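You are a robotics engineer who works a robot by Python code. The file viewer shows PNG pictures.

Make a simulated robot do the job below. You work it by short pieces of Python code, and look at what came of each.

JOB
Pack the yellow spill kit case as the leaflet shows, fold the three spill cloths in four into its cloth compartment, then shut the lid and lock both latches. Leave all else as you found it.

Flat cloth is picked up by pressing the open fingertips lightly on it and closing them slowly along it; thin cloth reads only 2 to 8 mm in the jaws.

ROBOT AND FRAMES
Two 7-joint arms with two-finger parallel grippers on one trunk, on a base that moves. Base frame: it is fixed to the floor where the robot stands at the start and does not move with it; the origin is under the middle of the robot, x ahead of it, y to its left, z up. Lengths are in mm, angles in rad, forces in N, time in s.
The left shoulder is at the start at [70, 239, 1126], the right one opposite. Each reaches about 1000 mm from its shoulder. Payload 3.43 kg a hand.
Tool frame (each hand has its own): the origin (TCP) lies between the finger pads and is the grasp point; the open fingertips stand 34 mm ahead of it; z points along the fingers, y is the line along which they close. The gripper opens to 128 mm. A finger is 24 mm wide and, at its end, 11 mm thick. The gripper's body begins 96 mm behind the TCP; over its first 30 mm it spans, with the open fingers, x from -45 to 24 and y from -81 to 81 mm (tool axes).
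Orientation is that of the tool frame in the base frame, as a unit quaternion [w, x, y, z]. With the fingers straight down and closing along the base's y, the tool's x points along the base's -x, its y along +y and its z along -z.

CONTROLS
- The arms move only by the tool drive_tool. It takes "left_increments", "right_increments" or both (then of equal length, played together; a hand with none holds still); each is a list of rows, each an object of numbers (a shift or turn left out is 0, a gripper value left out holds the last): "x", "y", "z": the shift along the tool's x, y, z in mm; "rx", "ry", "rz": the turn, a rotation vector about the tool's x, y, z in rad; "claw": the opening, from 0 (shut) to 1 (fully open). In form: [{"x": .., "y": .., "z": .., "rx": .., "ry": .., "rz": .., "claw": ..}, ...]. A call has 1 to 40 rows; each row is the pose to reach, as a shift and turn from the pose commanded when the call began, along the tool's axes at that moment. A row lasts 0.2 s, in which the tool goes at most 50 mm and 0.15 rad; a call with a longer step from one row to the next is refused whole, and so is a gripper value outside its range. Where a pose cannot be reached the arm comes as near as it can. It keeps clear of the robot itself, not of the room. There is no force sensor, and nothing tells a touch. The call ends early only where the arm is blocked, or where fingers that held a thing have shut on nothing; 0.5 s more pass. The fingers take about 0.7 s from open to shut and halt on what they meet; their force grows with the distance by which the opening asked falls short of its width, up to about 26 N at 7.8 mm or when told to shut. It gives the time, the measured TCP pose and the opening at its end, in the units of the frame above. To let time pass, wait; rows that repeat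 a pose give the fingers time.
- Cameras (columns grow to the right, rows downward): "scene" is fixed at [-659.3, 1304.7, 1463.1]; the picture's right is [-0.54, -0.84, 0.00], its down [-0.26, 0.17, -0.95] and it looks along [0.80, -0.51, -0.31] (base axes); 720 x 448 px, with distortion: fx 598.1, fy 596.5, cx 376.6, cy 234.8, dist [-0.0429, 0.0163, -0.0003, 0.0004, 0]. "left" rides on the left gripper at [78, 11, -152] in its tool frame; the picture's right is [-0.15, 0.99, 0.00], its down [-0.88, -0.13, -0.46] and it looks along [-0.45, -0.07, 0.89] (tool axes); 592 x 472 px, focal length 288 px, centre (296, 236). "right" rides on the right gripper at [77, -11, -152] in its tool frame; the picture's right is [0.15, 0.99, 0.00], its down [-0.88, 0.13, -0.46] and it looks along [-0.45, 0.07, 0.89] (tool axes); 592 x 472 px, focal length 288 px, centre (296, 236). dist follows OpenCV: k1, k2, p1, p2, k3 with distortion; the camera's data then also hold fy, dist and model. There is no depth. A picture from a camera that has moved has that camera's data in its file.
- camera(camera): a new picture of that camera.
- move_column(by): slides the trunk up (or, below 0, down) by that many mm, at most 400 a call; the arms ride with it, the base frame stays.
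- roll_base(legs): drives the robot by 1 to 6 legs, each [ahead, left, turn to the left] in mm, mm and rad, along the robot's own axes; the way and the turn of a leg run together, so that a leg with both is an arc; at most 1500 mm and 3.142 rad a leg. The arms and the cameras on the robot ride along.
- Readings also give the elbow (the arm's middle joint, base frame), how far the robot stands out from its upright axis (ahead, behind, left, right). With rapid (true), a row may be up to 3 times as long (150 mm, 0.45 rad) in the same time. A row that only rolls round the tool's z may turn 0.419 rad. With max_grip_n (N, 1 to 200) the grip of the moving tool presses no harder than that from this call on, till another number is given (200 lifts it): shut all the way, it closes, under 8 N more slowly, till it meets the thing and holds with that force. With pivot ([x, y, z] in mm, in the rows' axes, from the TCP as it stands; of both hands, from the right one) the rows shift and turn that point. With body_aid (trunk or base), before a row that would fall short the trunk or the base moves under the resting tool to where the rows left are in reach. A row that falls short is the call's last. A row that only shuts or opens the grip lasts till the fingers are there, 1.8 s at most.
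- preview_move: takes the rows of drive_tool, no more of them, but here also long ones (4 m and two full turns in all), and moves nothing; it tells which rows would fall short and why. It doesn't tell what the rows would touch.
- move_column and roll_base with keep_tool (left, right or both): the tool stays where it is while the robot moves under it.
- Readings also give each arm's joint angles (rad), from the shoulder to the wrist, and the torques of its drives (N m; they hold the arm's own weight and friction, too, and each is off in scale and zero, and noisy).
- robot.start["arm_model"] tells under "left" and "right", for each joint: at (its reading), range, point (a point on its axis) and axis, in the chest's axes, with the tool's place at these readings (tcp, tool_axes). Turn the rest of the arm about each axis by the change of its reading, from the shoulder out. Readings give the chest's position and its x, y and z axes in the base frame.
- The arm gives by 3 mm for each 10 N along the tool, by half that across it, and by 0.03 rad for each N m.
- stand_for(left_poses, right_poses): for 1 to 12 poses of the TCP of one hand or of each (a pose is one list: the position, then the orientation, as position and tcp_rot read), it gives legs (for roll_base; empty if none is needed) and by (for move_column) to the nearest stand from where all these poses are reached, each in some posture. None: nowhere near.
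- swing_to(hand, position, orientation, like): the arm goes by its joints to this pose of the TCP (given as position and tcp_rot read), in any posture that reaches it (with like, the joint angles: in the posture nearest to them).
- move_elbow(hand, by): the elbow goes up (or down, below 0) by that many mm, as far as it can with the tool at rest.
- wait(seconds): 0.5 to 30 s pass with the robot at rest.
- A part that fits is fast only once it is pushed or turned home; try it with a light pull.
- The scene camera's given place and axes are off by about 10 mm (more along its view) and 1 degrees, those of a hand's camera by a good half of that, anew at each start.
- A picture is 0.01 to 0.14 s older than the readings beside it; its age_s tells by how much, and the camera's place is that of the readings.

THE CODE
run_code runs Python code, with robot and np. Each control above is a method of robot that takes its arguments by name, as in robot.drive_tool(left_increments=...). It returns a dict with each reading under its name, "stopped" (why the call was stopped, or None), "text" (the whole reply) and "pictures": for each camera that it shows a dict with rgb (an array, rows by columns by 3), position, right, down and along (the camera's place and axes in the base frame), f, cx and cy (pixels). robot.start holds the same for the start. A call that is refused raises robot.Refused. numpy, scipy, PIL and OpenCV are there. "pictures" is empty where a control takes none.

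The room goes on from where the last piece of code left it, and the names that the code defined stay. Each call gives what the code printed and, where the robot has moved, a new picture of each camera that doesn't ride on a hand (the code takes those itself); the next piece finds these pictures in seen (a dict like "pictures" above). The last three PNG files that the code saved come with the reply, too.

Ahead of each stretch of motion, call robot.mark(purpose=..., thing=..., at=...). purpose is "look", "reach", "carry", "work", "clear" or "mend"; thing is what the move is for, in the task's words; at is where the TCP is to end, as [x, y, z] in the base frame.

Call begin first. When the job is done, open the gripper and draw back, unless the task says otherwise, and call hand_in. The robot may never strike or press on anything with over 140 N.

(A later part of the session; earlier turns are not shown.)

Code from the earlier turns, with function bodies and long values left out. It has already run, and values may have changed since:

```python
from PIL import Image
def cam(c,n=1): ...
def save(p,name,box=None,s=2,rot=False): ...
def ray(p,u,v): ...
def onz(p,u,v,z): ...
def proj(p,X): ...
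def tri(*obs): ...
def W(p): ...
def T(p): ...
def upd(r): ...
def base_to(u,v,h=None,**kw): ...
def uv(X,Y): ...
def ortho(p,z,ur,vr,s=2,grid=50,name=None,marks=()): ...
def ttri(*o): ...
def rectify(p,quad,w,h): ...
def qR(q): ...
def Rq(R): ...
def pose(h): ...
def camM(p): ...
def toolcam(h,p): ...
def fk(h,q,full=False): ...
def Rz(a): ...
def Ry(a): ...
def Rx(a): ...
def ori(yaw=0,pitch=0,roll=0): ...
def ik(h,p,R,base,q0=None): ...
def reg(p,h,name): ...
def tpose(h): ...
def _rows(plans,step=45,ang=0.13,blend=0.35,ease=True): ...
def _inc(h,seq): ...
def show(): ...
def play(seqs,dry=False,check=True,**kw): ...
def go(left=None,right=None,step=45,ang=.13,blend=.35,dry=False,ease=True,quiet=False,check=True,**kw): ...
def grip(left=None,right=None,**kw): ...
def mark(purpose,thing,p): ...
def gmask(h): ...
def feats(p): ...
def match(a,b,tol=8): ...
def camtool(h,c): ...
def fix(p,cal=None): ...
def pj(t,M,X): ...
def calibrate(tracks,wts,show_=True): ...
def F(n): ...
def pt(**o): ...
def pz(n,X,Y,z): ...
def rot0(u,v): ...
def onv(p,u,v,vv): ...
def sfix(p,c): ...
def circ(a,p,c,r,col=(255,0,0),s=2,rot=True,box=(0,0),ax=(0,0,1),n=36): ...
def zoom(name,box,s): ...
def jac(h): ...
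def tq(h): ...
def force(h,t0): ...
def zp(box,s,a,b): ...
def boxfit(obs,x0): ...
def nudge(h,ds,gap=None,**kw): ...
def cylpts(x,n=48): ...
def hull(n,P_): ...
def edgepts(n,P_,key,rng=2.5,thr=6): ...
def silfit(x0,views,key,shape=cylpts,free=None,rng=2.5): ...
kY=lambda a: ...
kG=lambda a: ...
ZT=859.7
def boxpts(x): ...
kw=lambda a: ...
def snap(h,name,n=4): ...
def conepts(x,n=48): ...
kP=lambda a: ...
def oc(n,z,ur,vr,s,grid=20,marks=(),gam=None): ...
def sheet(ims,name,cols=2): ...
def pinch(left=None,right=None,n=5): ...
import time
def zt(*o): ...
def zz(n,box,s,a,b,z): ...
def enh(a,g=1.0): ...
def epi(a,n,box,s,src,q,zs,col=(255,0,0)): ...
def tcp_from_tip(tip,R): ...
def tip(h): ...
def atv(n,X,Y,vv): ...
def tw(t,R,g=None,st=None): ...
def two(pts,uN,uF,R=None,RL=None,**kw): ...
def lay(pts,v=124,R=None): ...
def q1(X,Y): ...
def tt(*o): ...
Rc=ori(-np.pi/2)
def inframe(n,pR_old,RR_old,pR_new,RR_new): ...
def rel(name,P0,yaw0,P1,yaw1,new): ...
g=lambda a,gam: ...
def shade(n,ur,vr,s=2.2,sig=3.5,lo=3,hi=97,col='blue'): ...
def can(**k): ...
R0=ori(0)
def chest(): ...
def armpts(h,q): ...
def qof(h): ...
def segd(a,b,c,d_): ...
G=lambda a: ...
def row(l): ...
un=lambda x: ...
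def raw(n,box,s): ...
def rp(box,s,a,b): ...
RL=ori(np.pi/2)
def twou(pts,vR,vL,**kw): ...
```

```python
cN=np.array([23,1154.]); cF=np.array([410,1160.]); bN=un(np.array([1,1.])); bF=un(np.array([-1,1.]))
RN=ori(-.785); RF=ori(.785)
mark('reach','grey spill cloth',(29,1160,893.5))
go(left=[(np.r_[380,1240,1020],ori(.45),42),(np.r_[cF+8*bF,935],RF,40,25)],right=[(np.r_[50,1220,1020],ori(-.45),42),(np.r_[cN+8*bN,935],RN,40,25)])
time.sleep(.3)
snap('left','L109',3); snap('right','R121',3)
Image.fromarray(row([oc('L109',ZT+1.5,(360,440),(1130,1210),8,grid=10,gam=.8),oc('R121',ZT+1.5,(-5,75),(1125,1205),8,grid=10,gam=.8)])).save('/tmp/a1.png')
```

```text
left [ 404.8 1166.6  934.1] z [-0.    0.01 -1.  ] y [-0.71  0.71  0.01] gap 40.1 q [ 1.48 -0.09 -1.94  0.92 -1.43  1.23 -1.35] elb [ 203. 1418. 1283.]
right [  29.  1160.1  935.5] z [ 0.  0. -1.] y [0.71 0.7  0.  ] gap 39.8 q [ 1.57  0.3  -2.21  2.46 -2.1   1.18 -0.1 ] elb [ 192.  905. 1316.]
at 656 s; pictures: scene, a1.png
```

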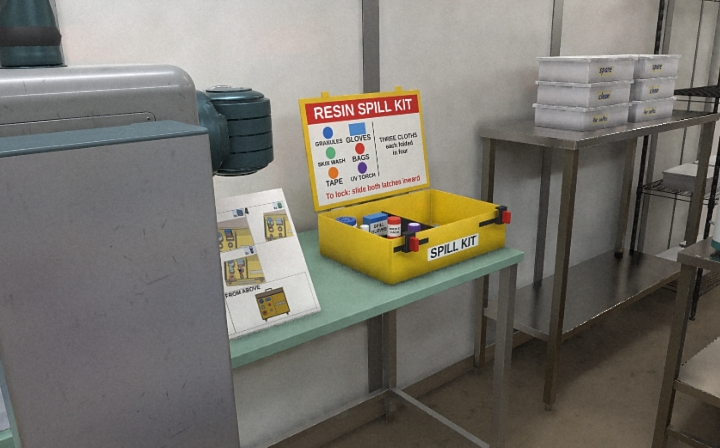

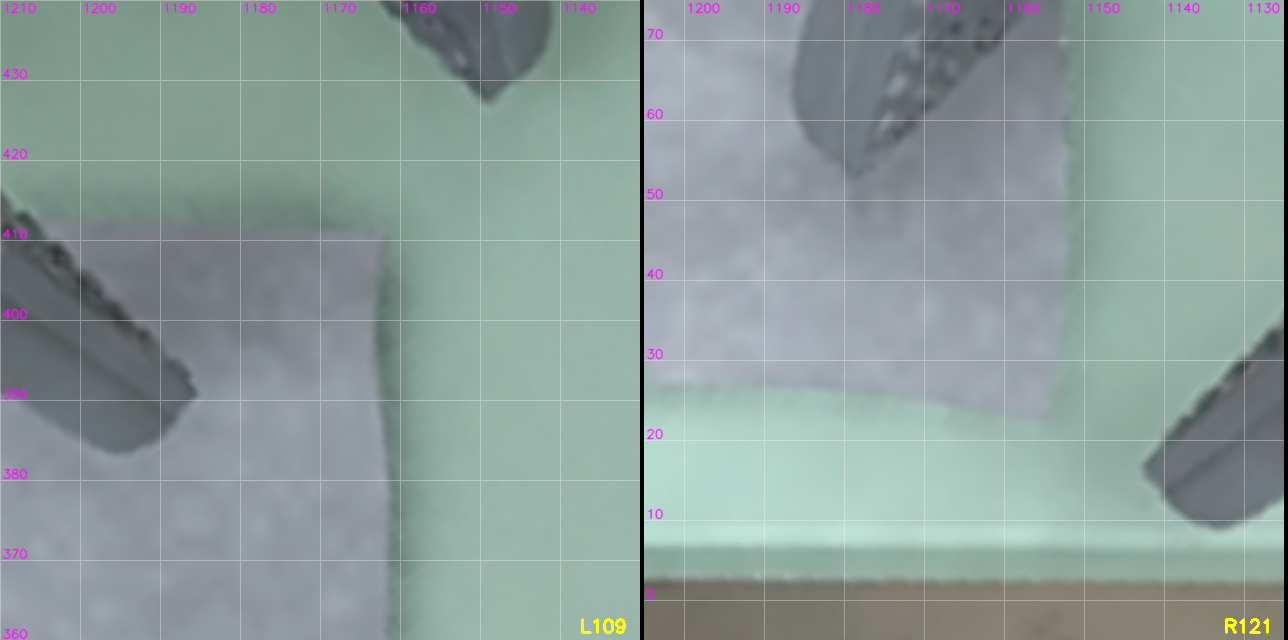

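```python
cN=np.array([22.5,1154.5]); cF=np.array([410.5,1162.])
go(left=[(np.r_[cF+8*bF,893.7],RF,40,14)],right=[(np.r_[cN+8*bN,893.7],RN,40,14)])
mark('work','grey spill cloth',np.r_[cN+26*bN,893.7])
def closein(sgn,g0,n=6,sh=None):
    sh=(g0-3)/2 if sh is None else sh
    return [dict(y=float(sgn*sh*min(1,(i+1)/n)),claw=max(0,g0*(1-(i+1)/n))/128) for i in range(n+2)]
upd(robot.drive_tool(left_increments=closein(1,40),right_increments=closein(1,40),max_grip_n=200)); show()
snap('left','L110',3); snap('right','R122',3)
Image.fromarray(row([G(zoom('L110',(220,200,400,340),4.5)),G(zoom('R122',(200,200,380,340),4.5))])).save('/tmp/a2.png')
```

```text
left [ 404.8 1167.2  895.5] z [ 0.  0. -1.] y [-0.71  0.71 -0.  ] gap 40.0 q [ 1.41 -0.11 -1.96  0.85 -1.45  1.19 -1.38] elb [ 197. 1409. 1256.]
right [  27.8 1160.5  895.8] z [-0. -0. -1.] y [ 0.71  0.7  -0.  ] gap 39.9 q [ 1.46  0.32 -2.22  2.39 -2.17  1.22 -0.15] elb [ 185.  898. 1268.]
left [ 392.2 1180.4  895.5] z [ 0.  0. -1.] y [-0.71  0.71  0.  ] gap 1.9 q [ 1.43 -0.05 -1.97  0.97 -1.47  1.17 -1.31] elb [ 202. 1432. 1263.]
right [  40.  1173.1  895.6] z [-0. -0. -1.] y [ 0.71  0.7  -0.  ] gap 1.6 q [ 1.46  0.3  -2.19  2.34 -2.13  1.2  -0.18] elb [ 188.  905. 1271.]
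at 659 s; pictures: scene, a2.png
```

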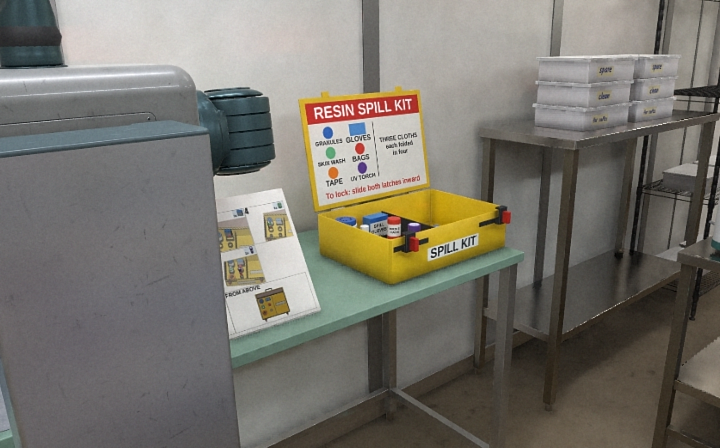

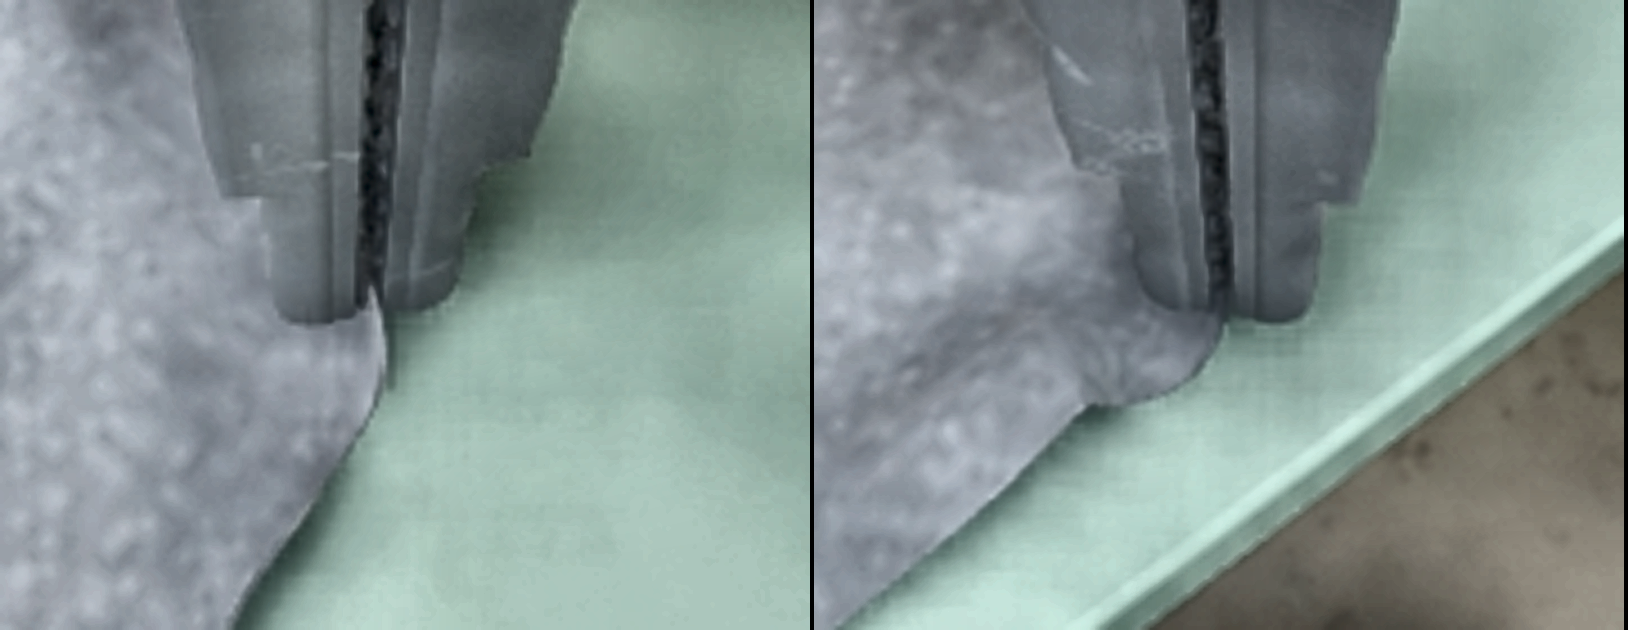

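```python
mark('work','grey spill cloth',(43,1418,ZT+45))
N0=np.array([40,1173.]); N1=np.array([43,1418.]); F0=np.array([392,1180.5]); F1=np.array([399,1432.5])
arc=[(.09,42,-.6,14),(.29,86,-.25,18),(.52,102,0,20),(.76,84,.25,20),(.945,42,.5,16),(.995,20,.6,10)]
go(left=[tw(np.r_[F0+(F1-F0)*t,ZT+h],ori(-y),None,st) for t,h,y,st in arc],right=[tw(np.r_[N0+(N1-N0)*t,ZT+h],ori(y),None,st) for t,h,y,st in arc],ang=.1)
time.sleep(1)
snap('left','L111',3); snap('right','R123',3)
Image.fromarray(row([G(zoom('L111',(130,130,560,472),2.1)),G(zoom('R123',(130,130,560,472),2.1))])).save('/tmp/a1.png')
Image.fromarray(row([oc('L111',ZT+3,(0,440),(1270,1490),2,gam=.8),oc('R123',ZT+3,(0,440),(1270,1490),2,gam=.8)])).save('/tmp/a2.png')
```

```text
left [ 399.1 1431.3  910.3] z [-0.   -0.01 -1.  ] y [ 0.56  0.83 -0.01] gap 1.9 q [ 1.5   0.46 -1.98  1.34 -1.53  1.12 -2.84] elb [ 179. 1649. 1294.]
right [  43.2 1418.7  911.2] z [-0. -0. -1.] y [-0.56  0.82  0.  ] gap 1.6 q [ 1.48 -0.25 -2.03  1.85 -1.79  1.18 -1.58] elb [ 183. 1143. 1285.]
at 664 s; pictures: scene, a1.png, a2.png
```

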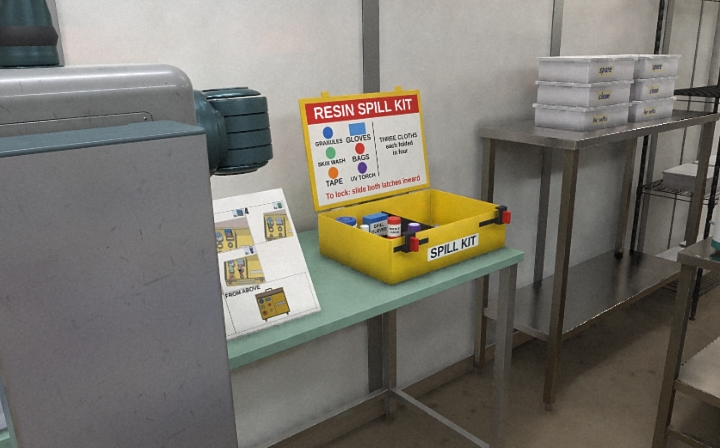

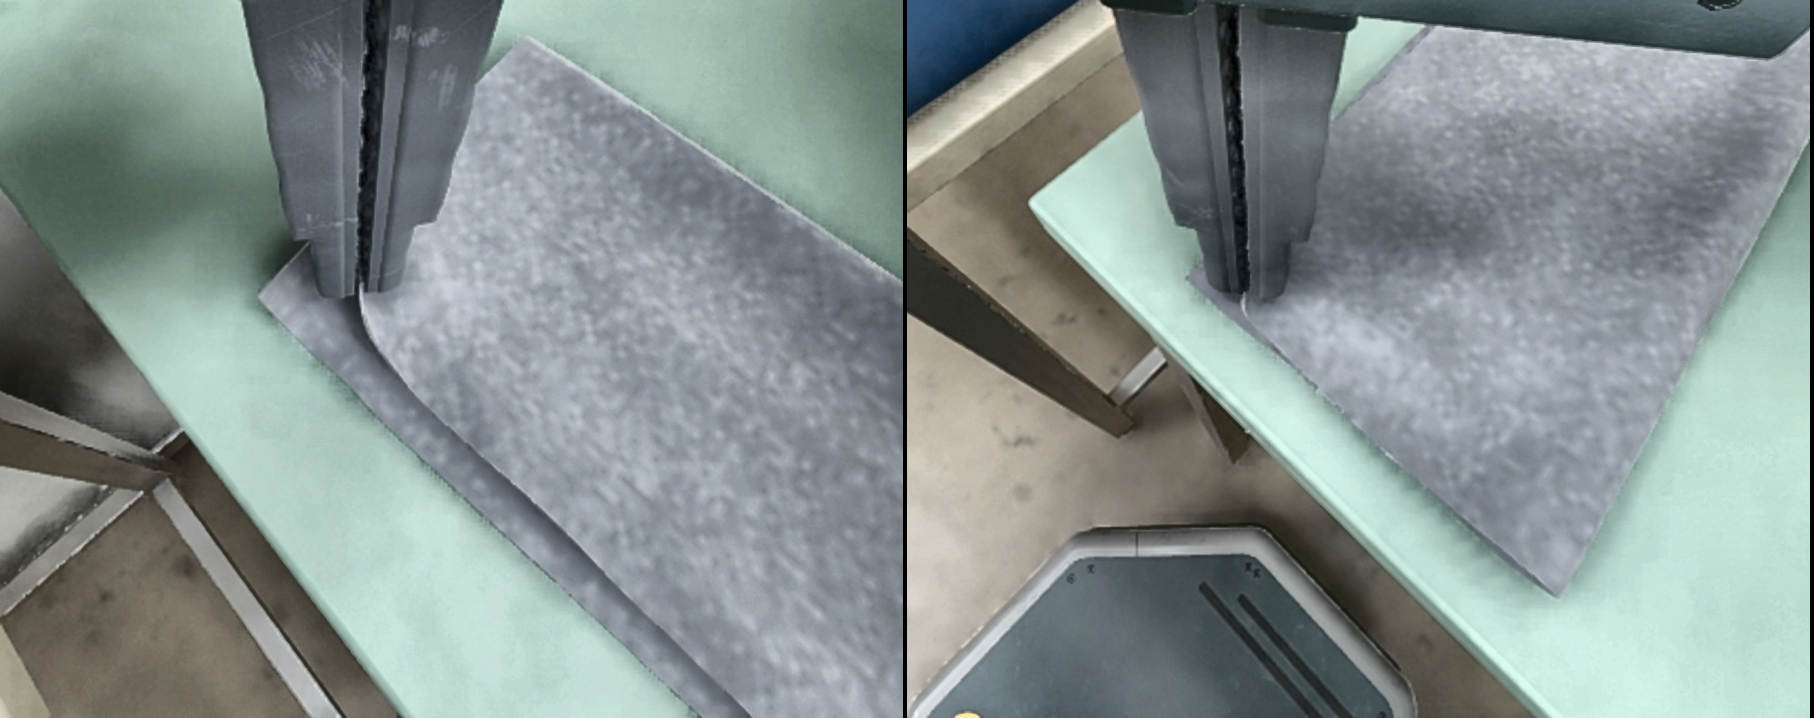

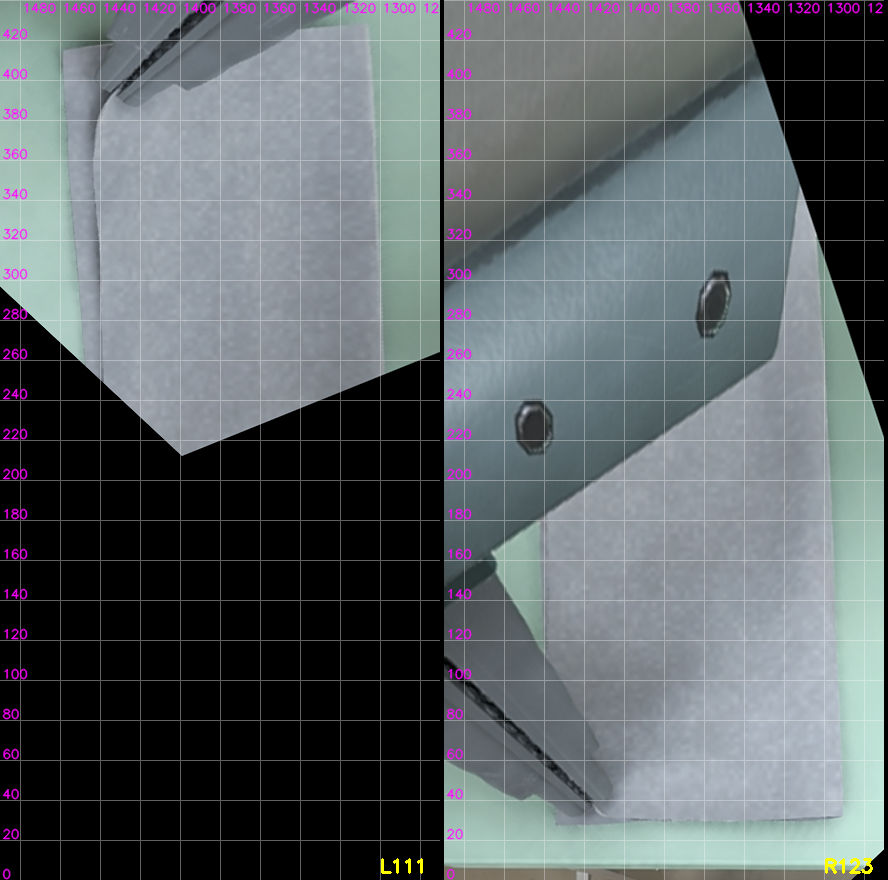

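```python
RLf=ori(-.6); RRf=ori(.6)
go(left=[tw((401,1441,ZT+7),RLf,None,8)],right=[tw((42,1419,ZT+7),RRf,None,8)])
mark('clear','grey spill cloth',(120,1365,ZT+215))
grip(left=14,right=14)
yL=RLf[:,1]; yR=RRf[:,1]
go(left=[tw(np.array((401,1441,ZT+7))+22*yL,RLf,16,12),tw((405,1458,ZT+65),ori(-.5),24,25),tw((375,1440,ZT+150),ori(-.25),34,35),((340,1420,ZT+215),R0,44)],
   right=[tw(np.array((42,1419,ZT+7))+22*yR,RRf,16,12),tw((40,1430,ZT+65),ori(.4),24,25),tw((75,1400,ZT+140),ori(-.1),55,35),((120,1365,ZT+215),ori(-.6),84)],ang=.14)
time.sleep(1.5)
snap('left','L112',3); snap('right','R124',3)
Image.fromarray(row([oc('L112',ZT+4,(0,450),(1270,1490),2.2,gam=.8),oc('R124',ZT+4,(0,450),(1270,1490),2.2,gam=.8)])).save('/tmp/a1.png')
```

```text
left [ 400.5 1441.2  901.8] z [ 0. -0. -1.] y [0.57 0.82 0.  ] gap 1.9 q [ 1.48  0.47 -1.99  1.33 -1.54  1.11 -2.86] elb [ 178. 1653. 1289.]
right [  41.8 1417.   901.1] z [-0. -0. -1.] y [-0.56  0.82  0.  ] gap 1.6 q [ 1.46 -0.26 -2.05  1.84 -1.81  1.17 -1.58] elb [ 182. 1142. 1278.]
gaps 13.9 13.6
left [ 339.7 1419.8 1074.6] z [ 0.  0. -1.] y [-0.  1.  0.] gap 43.0 q [ 1.79  0.57 -1.95  1.71 -1.43  1.29 -2.04] elb [ 155. 1692. 1402.]
right [ 119.2 1364.7 1075.7] z [ 0.01 -0.   -1.  ] y [0.56 0.83 0.  ] gap 83.5 q [ 1.67 -0.01 -1.72  1.96 -1.54  1.4  -0.6 ] elb [ 204. 1043. 1371.]
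at 669 s; pictures: scene, a1.png
```

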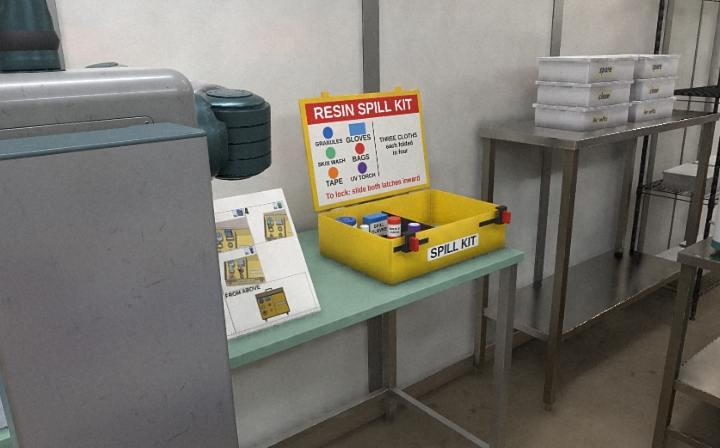

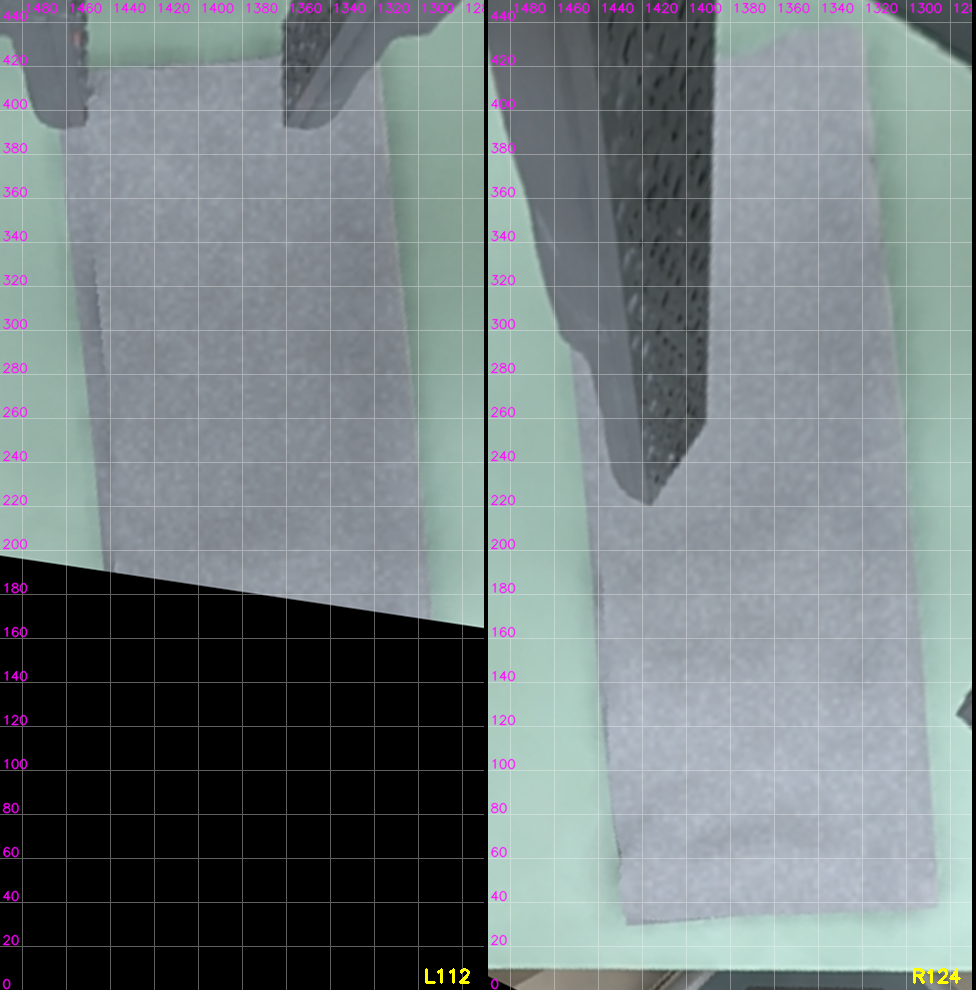

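```python
Rg=ori(-np.pi/2+.088); pc=np.array([235.5,1374.])
mark('reach','grey spill cloth',np.r_[pc,892.5])
go(left=[((300,1490,1075),ori(-.4,.35),30),((250,1530,1045),ori(-.85,.6),16),(None,None)],right=[(np.r_[190,1370,1010],ori(-1.1),70),(np.r_[pc,940],Rg,61,30),(np.r_[pc,892.5],Rg,61,14)],ang=.14)
mark('work','grey spill cloth',np.r_[pc,892.5])
pinch(right=True,n=8)
snap('left','L113',3); snap('right','R125',3)
Image.fromarray(G(zoom('L113',(250,120,592,380),3))).save('/tmp/a1.png'); save(F('R125'),'/tmp/R125.png',rot=True,s=2)
```

```text
left [ 249.8 1529.5 1045.2] z [ 0.37 -0.42 -0.83] y [ 0.75  0.66 -0.  ] gap 15.9 q [ 1.73  1.22 -2.05  2.21 -1.87  0.7  -2.89] elb [ -39. 1881. 1345.]
right [ 235.7 1375.2  896.1] z [-0.  0. -1.] y [ 1.    0.09 -0.  ] gap 61.4 q [ 1.39 -0.04 -1.88  1.47 -1.74  1.25 -0.1 ] elb [ 195. 1055. 1245.]
gaps 15.9 7.5 [ 249.8 1529.6 1045.3] [ 234.9 1375.2  896.8]
at 676 s; pictures: scene, a1.png, R125.png
```

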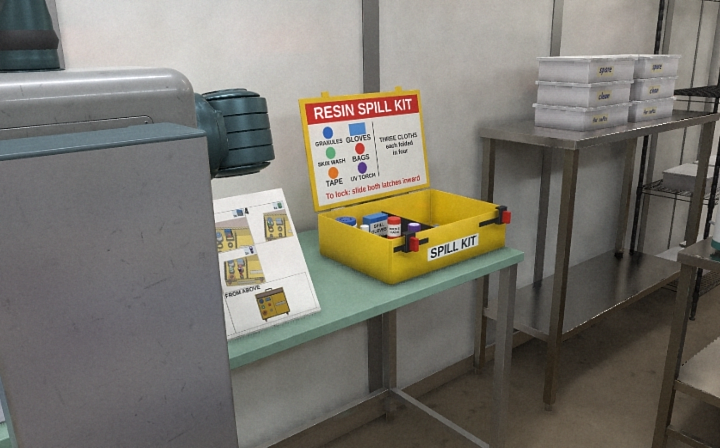

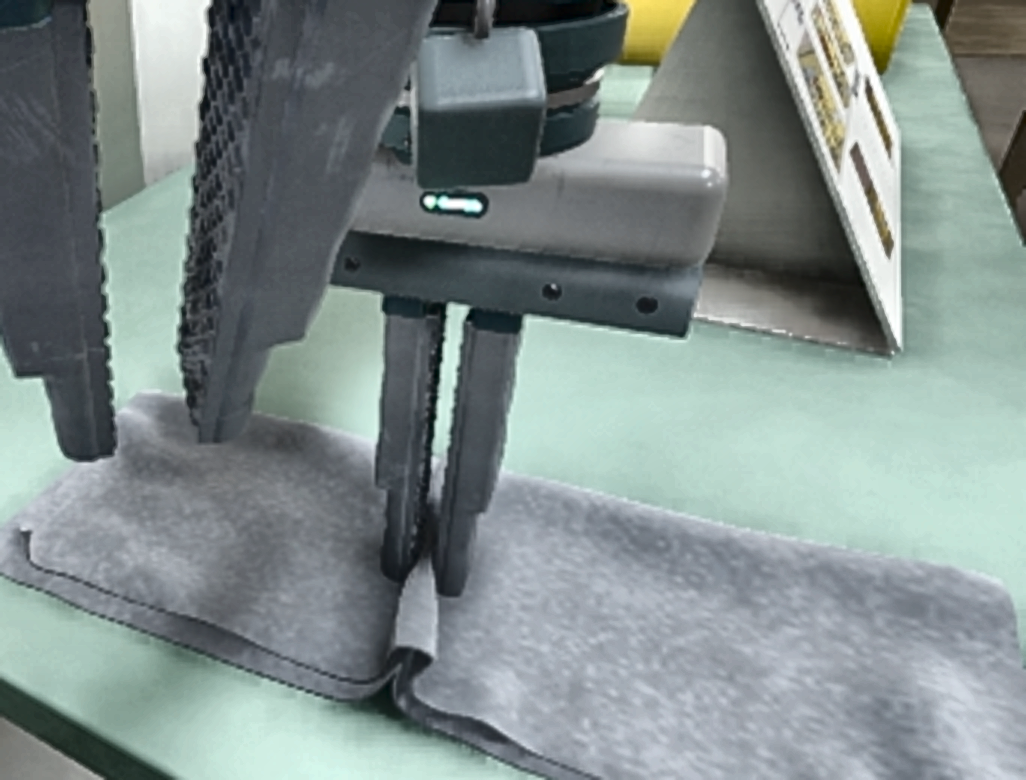

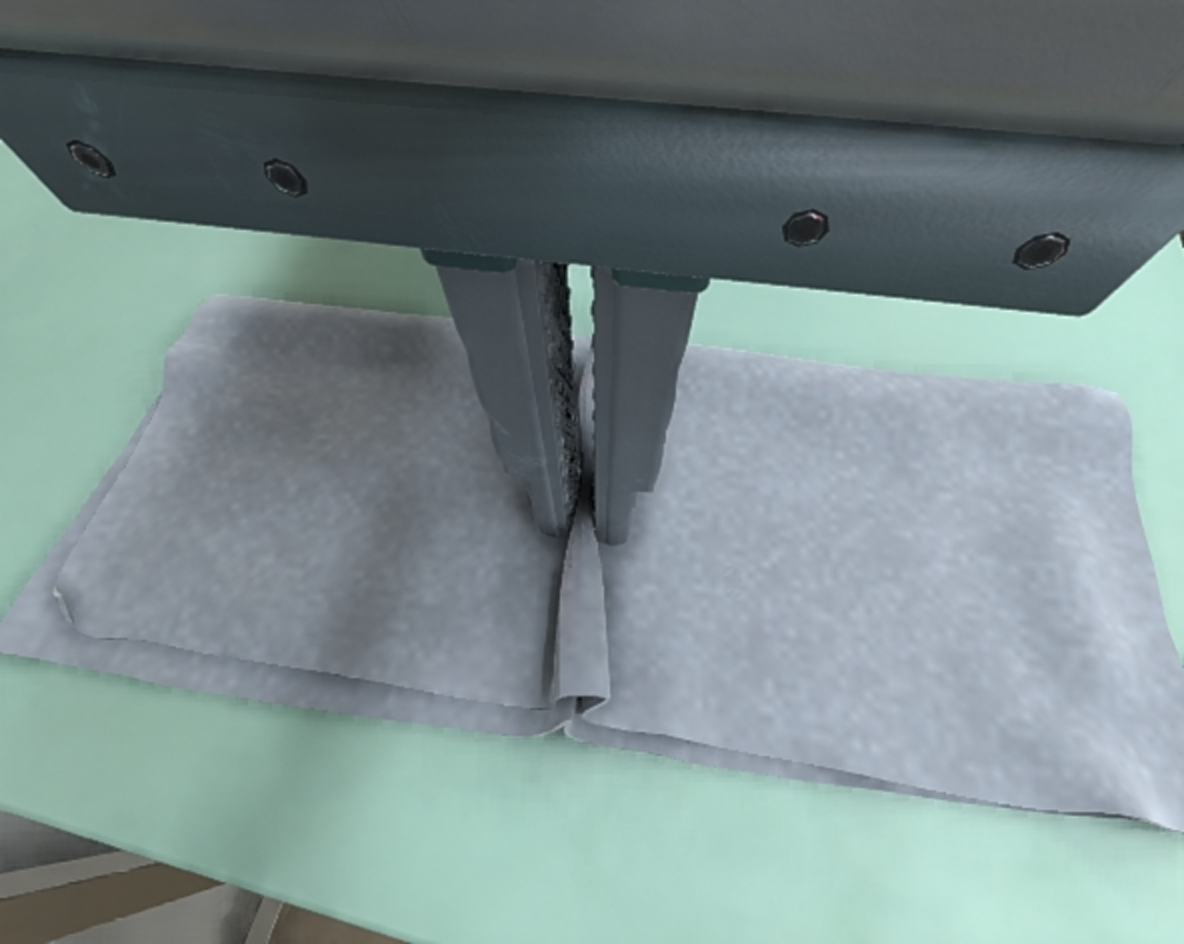

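```python
snap('left','L113',6); snap('right','R125',6)
Image.fromarray(row([G(zoom('L113',(355,280,425,375),9)),G(zoom('R125',(255,230,330,385),5.5))])).save('/tmp/a2.png')
```

```text
at 676 s; pictures: a2.png
```

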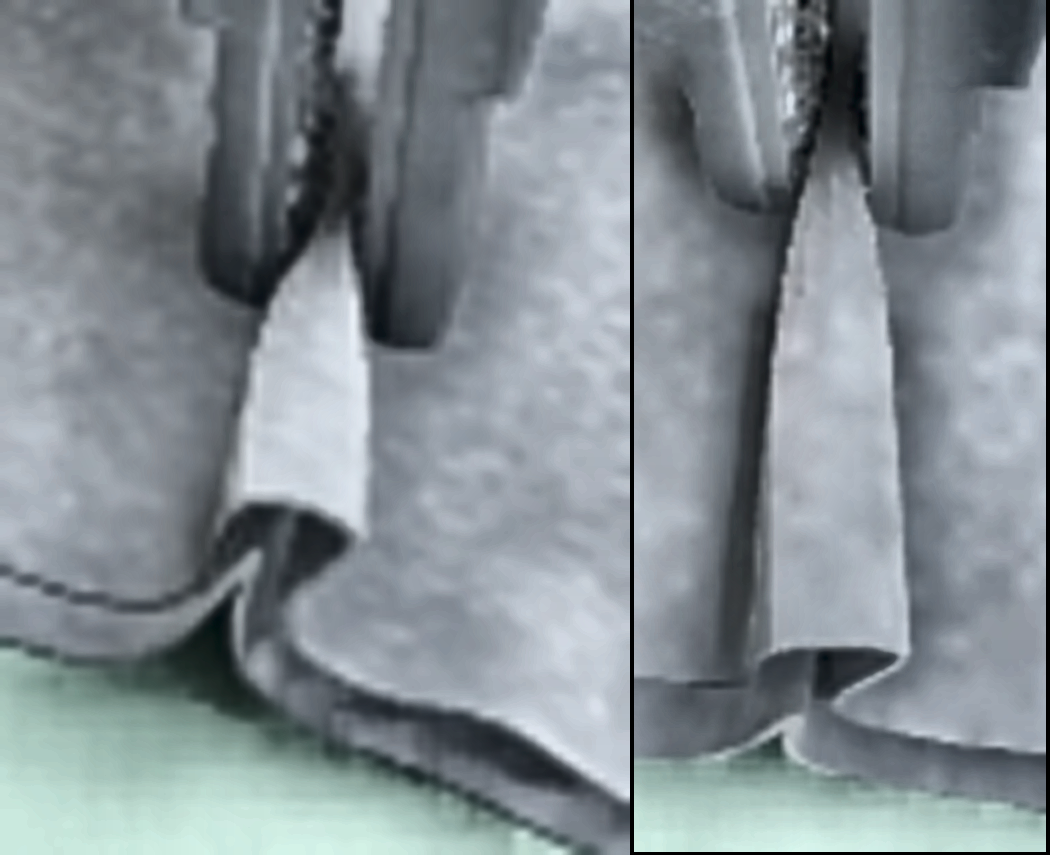

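```python
ro=.35; Rt=ori(-np.pi/2+.088,0,ro); a_=np.array([np.cos(.088),np.sin(.088),0])
far=np.array([241.5,1375.5,0])
def tp(g_,dz=0): return far-a_*(g_/2)*np.cos(ro)+[0,0,ZT+1.0+dz+(g_/2)*np.sin(ro)]
mark('work','grey spill cloth',tcp_from_tip(tp(4),Rt))
go(right=[((235,1375,900),Rg,None,8)],quiet=True)
grip(right=14)
go(right=[tw(tp(27,6),Rt,27,8),tw(tp(27),Rt,27,8)],ang=.12,quiet=True)
go(right=[tw(tp(g_),Rt,g2,8) for g_,g2 in((22,22),(17,17),(12,12),(7,6),(4,0))],blend=0,quiet=True,max_grip_n=200)
grip(right=0,max_grip_n=200); show()
snap('left','L114',4); snap('right','R126',4)
Image.fromarray(row([G(zoom('L114',(345,270,435,375),8)),G(zoom('R126',(235,200,350,385),4.6))])).save('/tmp/a1.png')
```

```text
gaps 15.9 13.8
gaps 15.9 3.1
left [ 249.  1529.3 1045.4] z [ 0.37 -0.42 -0.83] y [0.75 0.66 0.  ] gap 15.9 q [ 1.73  1.22 -2.05  2.21 -1.87  0.69 -2.9 ] elb [ -38. 1880. 1345.]
right [ 224.5 1375.9  898.2] z [ 0.34  0.03 -0.94] y [0.94 0.08 0.34] gap 3.1 q [ 1.43 -0.06 -2.01  1.72 -2.15  1.26  0.32] elb [ 197. 1063. 1259.]
at 680 s; pictures: scene, a1.png
```

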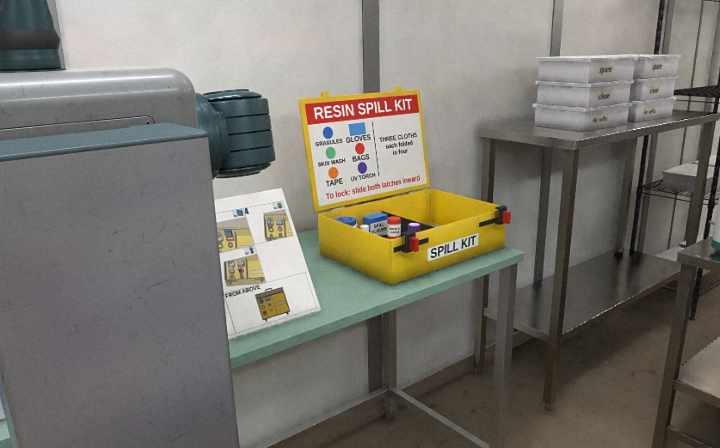

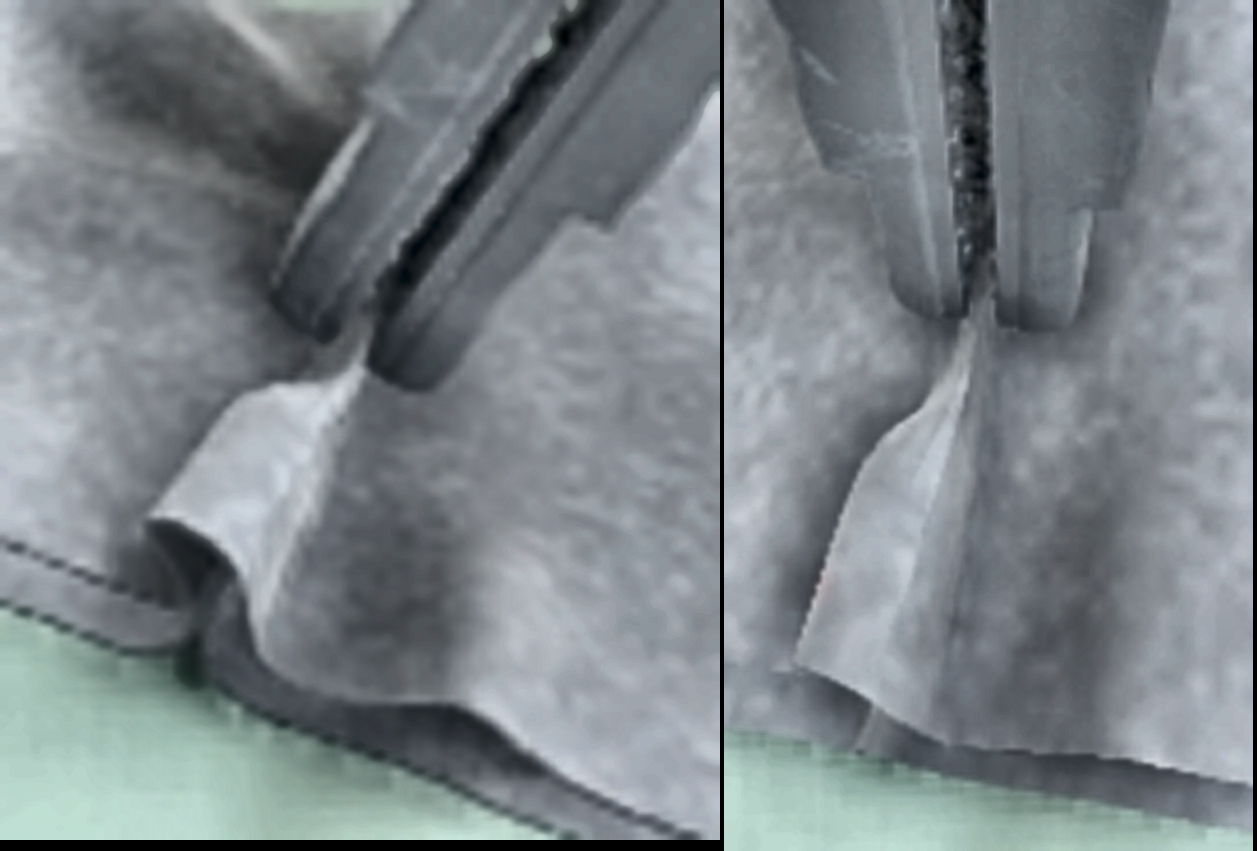

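```python
go(right=[tw((235,1375,ZT+28),ori(-np.pi/2+.088,0,.15),None,10),tw((232,1375,ZT+65),Rg,None,12)],ang=.1)
time.sleep(1)
snap('left','L115',3); snap('right','R127',3)
Image.fromarray(G(zoom('L115',(250,160,592,400),3.4))).save('/tmp/a2.png'); save(F('R127'),'/tmp/R127.png',rot=True,s=2)
```

```text
left [ 250.2 1529.6 1045.3] z [ 0.37 -0.42 -0.83] y [ 0.75  0.66 -0.  ] gap 15.9 q [ 1.73  1.22 -2.05  2.21 -1.87  0.7  -2.89] elb [ -40. 1881. 1345.]
right [ 234.7 1373.6  948.6] z [ 0.  0. -1.] y [0.99 0.1  0.  ] gap 3.0 q [ 1.48 -0.02 -1.85  1.55 -1.67  1.29 -0.08] elb [ 202. 1048. 1282.]
at 682 s; pictures: scene, a2.png, R127.png
```

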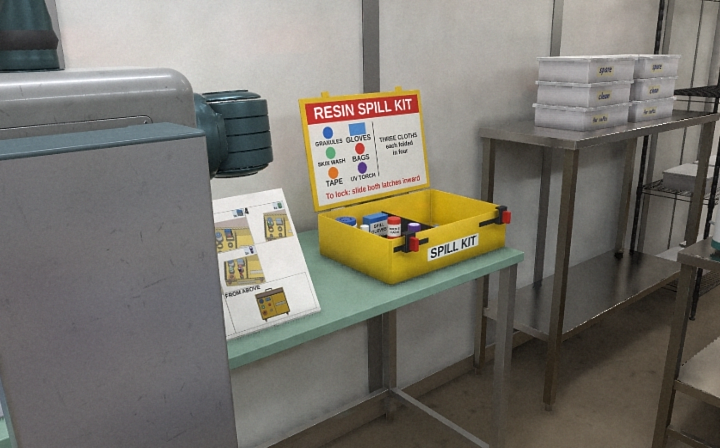

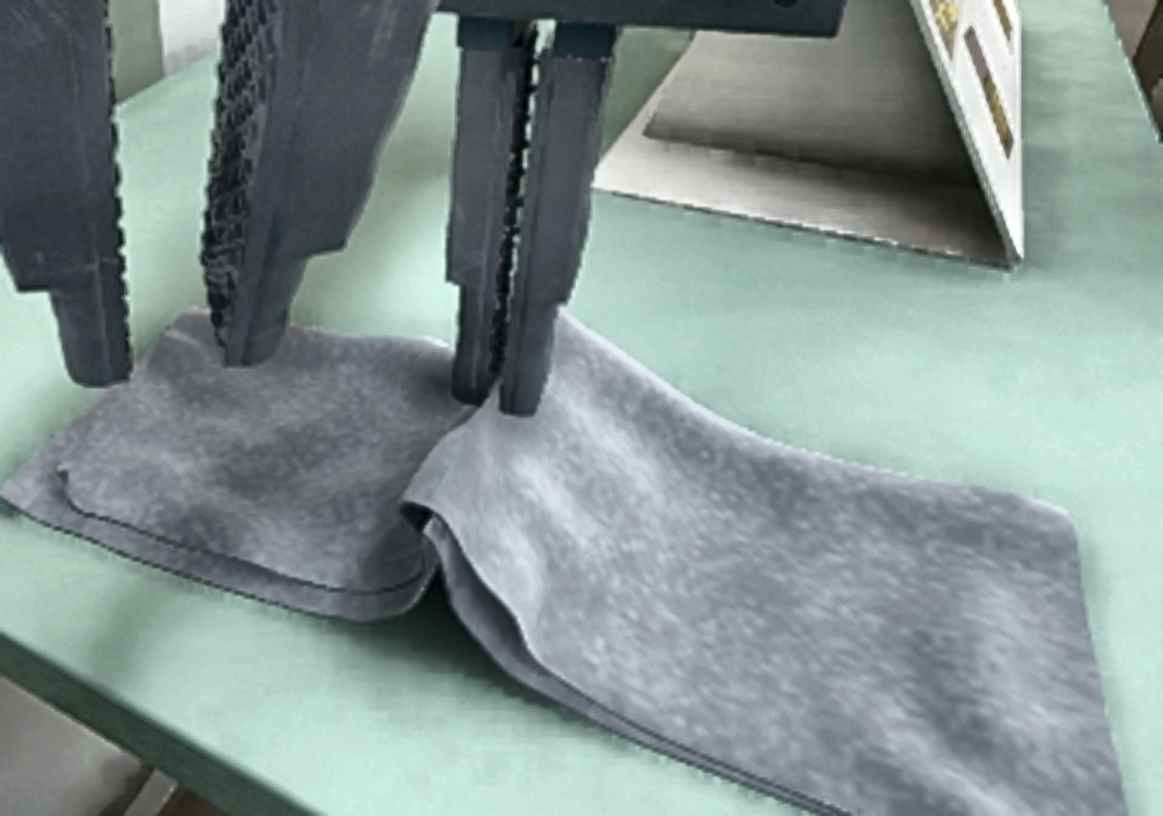

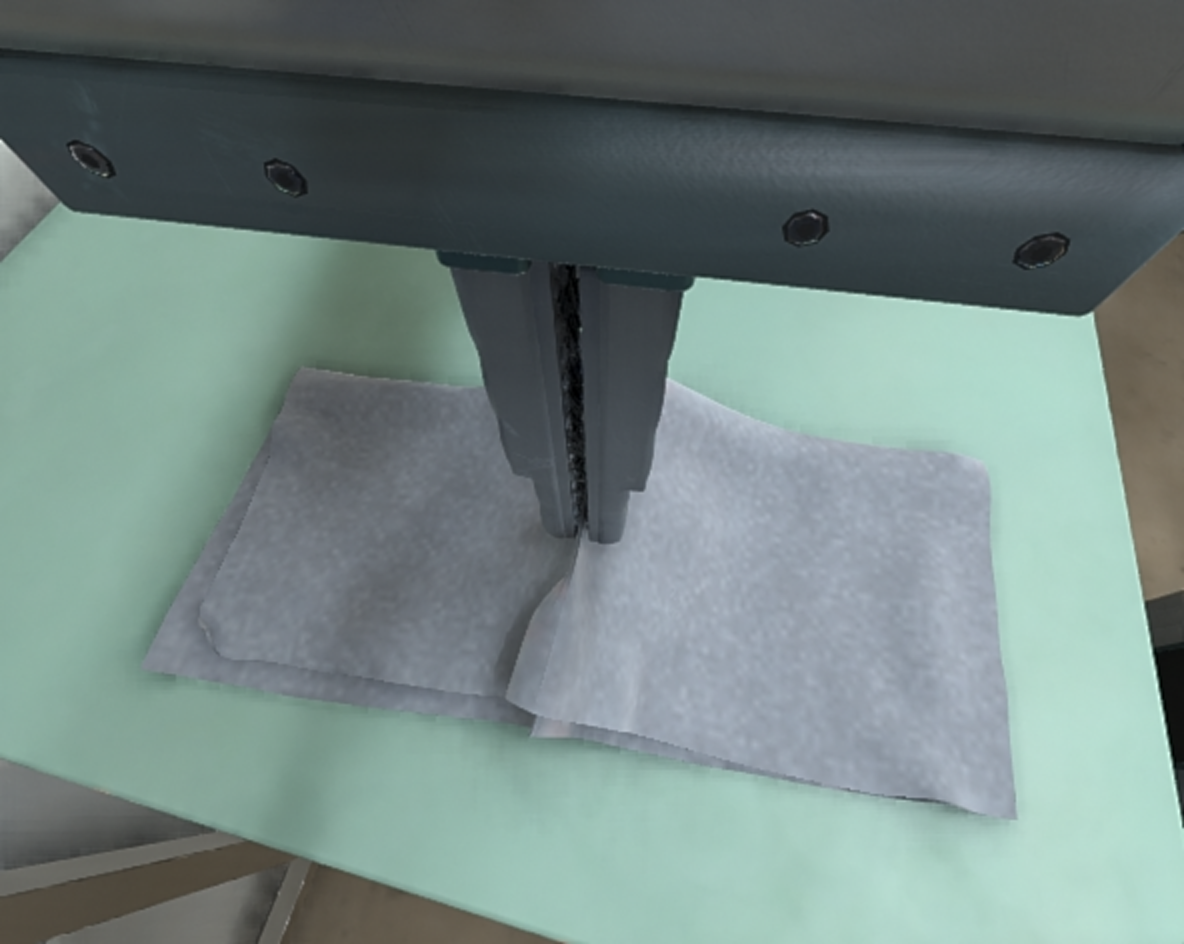

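```python
mark('carry','grey spill cloth',(200,1365,1125))
go(right=[tw((215,1370,ZT+135),Rg,None,14),tw((185,1367,ZT+185),Rg,None,14),tw((198,1365,ZT+230),Rc,None,14)])
time.sleep(2.5)
snap('left','L116',3); snap('right','R128',3)
Image.fromarray(row([G(zoom('L116',(300,90,592,380),3)),G(zoom('R128',(170,170,430,430),3))])).save('/tmp/a1.png')
```

```text
left [ 250.2 1529.8 1045. ] z [ 0.37 -0.42 -0.83] y [ 0.75  0.66 -0.  ] gap 15.9 q [ 1.74  1.22 -2.05  2.21 -1.87  0.7  -2.89] elb [ -40. 1881. 1345.]
right [ 198.5 1365.7 1123.8] z [-0.   -0.01 -1.  ] y [ 1.   -0.01 -0.  ] gap 3.0 q [ 1.73  0.02 -1.66  1.74 -1.43  1.46  0.12] elb [ 202. 1029. 1396.]
at 686 s; pictures: scene, a1.png
```

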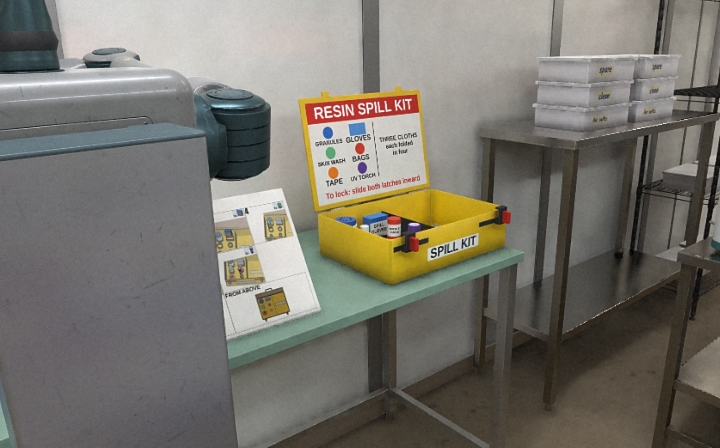

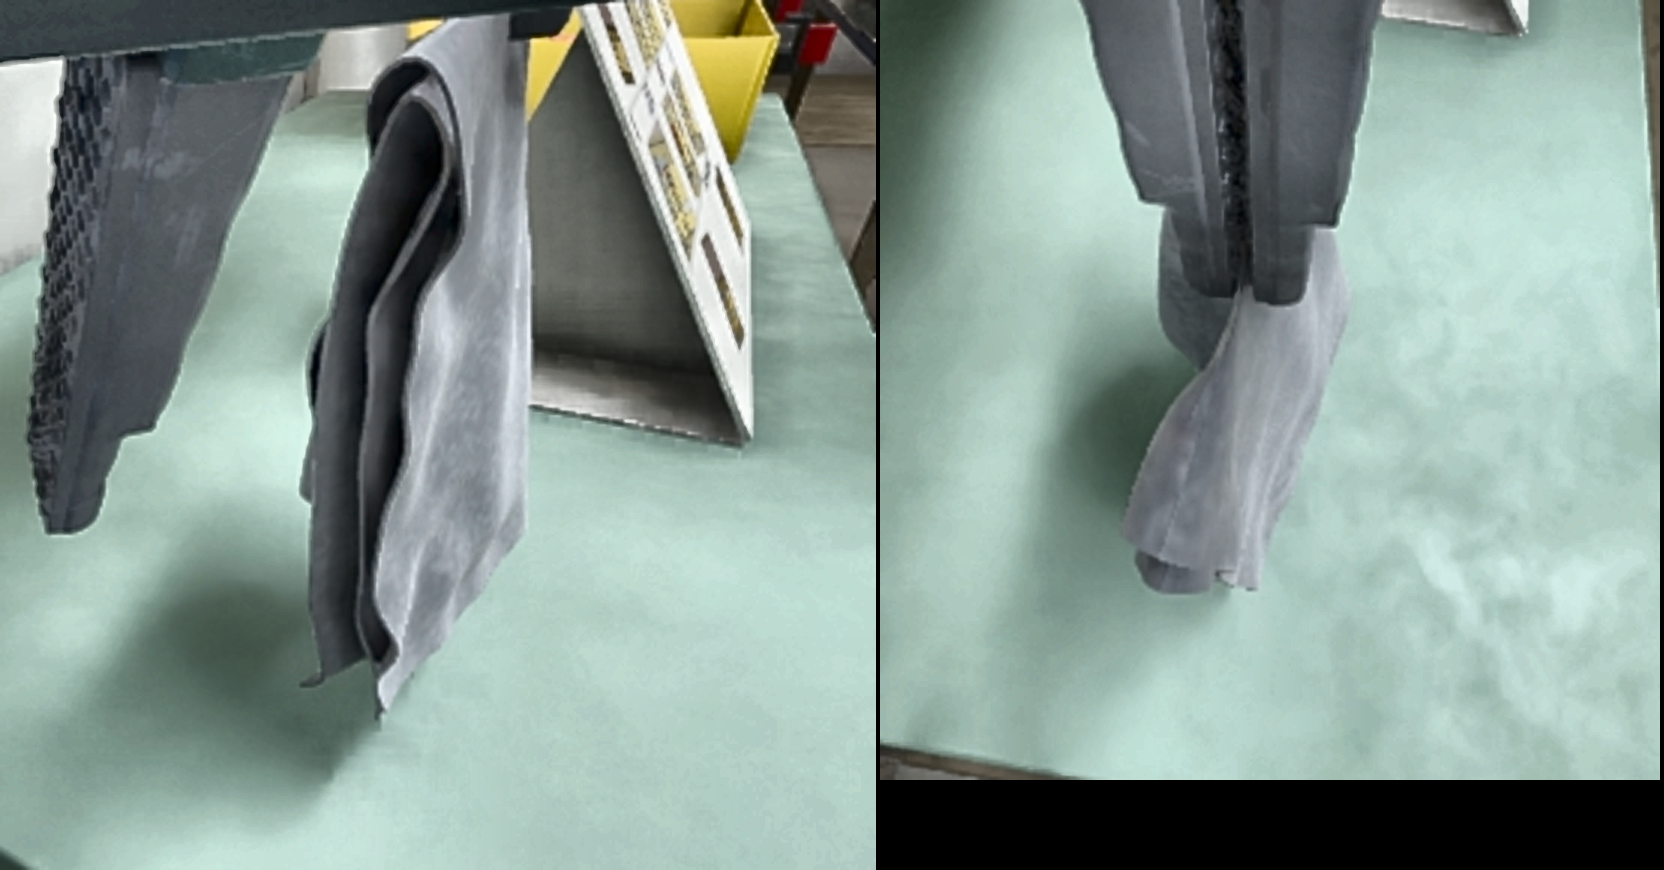

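```python
for X,Y in((380,720),(302,685)): print([onv(F('L116'),*zp((300,90),3,X,Y),v) for v in (1425,1440)])
print(onv(F('L116'),*zp((300,90),3,527,530),1295),tip('right'))
mark('carry','grey spill cloth',(312,124,1140))
go(left=[((275,1520,1120),ori(-.55,.4),30),((315,1480,1200),ori(-.2,.15),44),((330,1443,1235),ori(),44)],right=[((255,1300,1195),Rc),((318,1170,1250),Rc),((318,1063,1255),Rc)],step=32)
base_to(-290,720,0.121)
print(tpose('right')[0].round())
go(right=[((303,380,1258),Rc),((303,124,1250),Rc),((312,124,1145),Rc,None,22)],step=30)
time.sleep(2.5)
snap('right','R129',3)
save(F('R129'),'/tmp/R129.png',rot=True,s=2)
```

```text
[array([ 190. , 1425. ,  901.8]), array([ 188.6, 1440. ,  916.9])]
[array([ 214.1, 1425. ,  904.4]), array([ 211. , 1440. ,  919.4])]
[ 164.2 1295.   899.6] [ 198.43 1365.45 1089.8 ]
left [ 329.5 1443.3 1235.6] z [ 0. -0. -1.] y [ 0.  1. -0.] gap 44.0 q [ 2.05  0.62 -1.9   1.69 -1.2   1.48 -2.14] elb [ 115. 1711. 1490.]
right [ 317.7 1062.2 1252.9] z [ 0.  0. -1.] y [ 1. -0.  0.] gap 3.0 q [ 1.86  0.62 -1.57  1.7  -1.32  1.7  -0.49] elb [ 126.  783. 1438.]
base [-291.54  697.72    0.  ] 0.117
[ 316.  508. 1253.]
left [ 326.9  889.7 1235.9] z [-0. -0. -1.] y [-0.  1. -0.] gap 44.0 q [ 2.04  0.62 -1.9   1.69 -1.2   1.48 -2.14] elb [ 112. 1158. 1490.]
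right [ 311.5  123.3 1145. ] z [ 0. -0. -1.] y [1. 0. 0.] gap 3.0 q [ 1.7   1.16 -1.62  1.41 -1.53  1.64 -1.33] elb [ -28.   76. 1357.]
at 700 s; pictures: scene, R129.png
```

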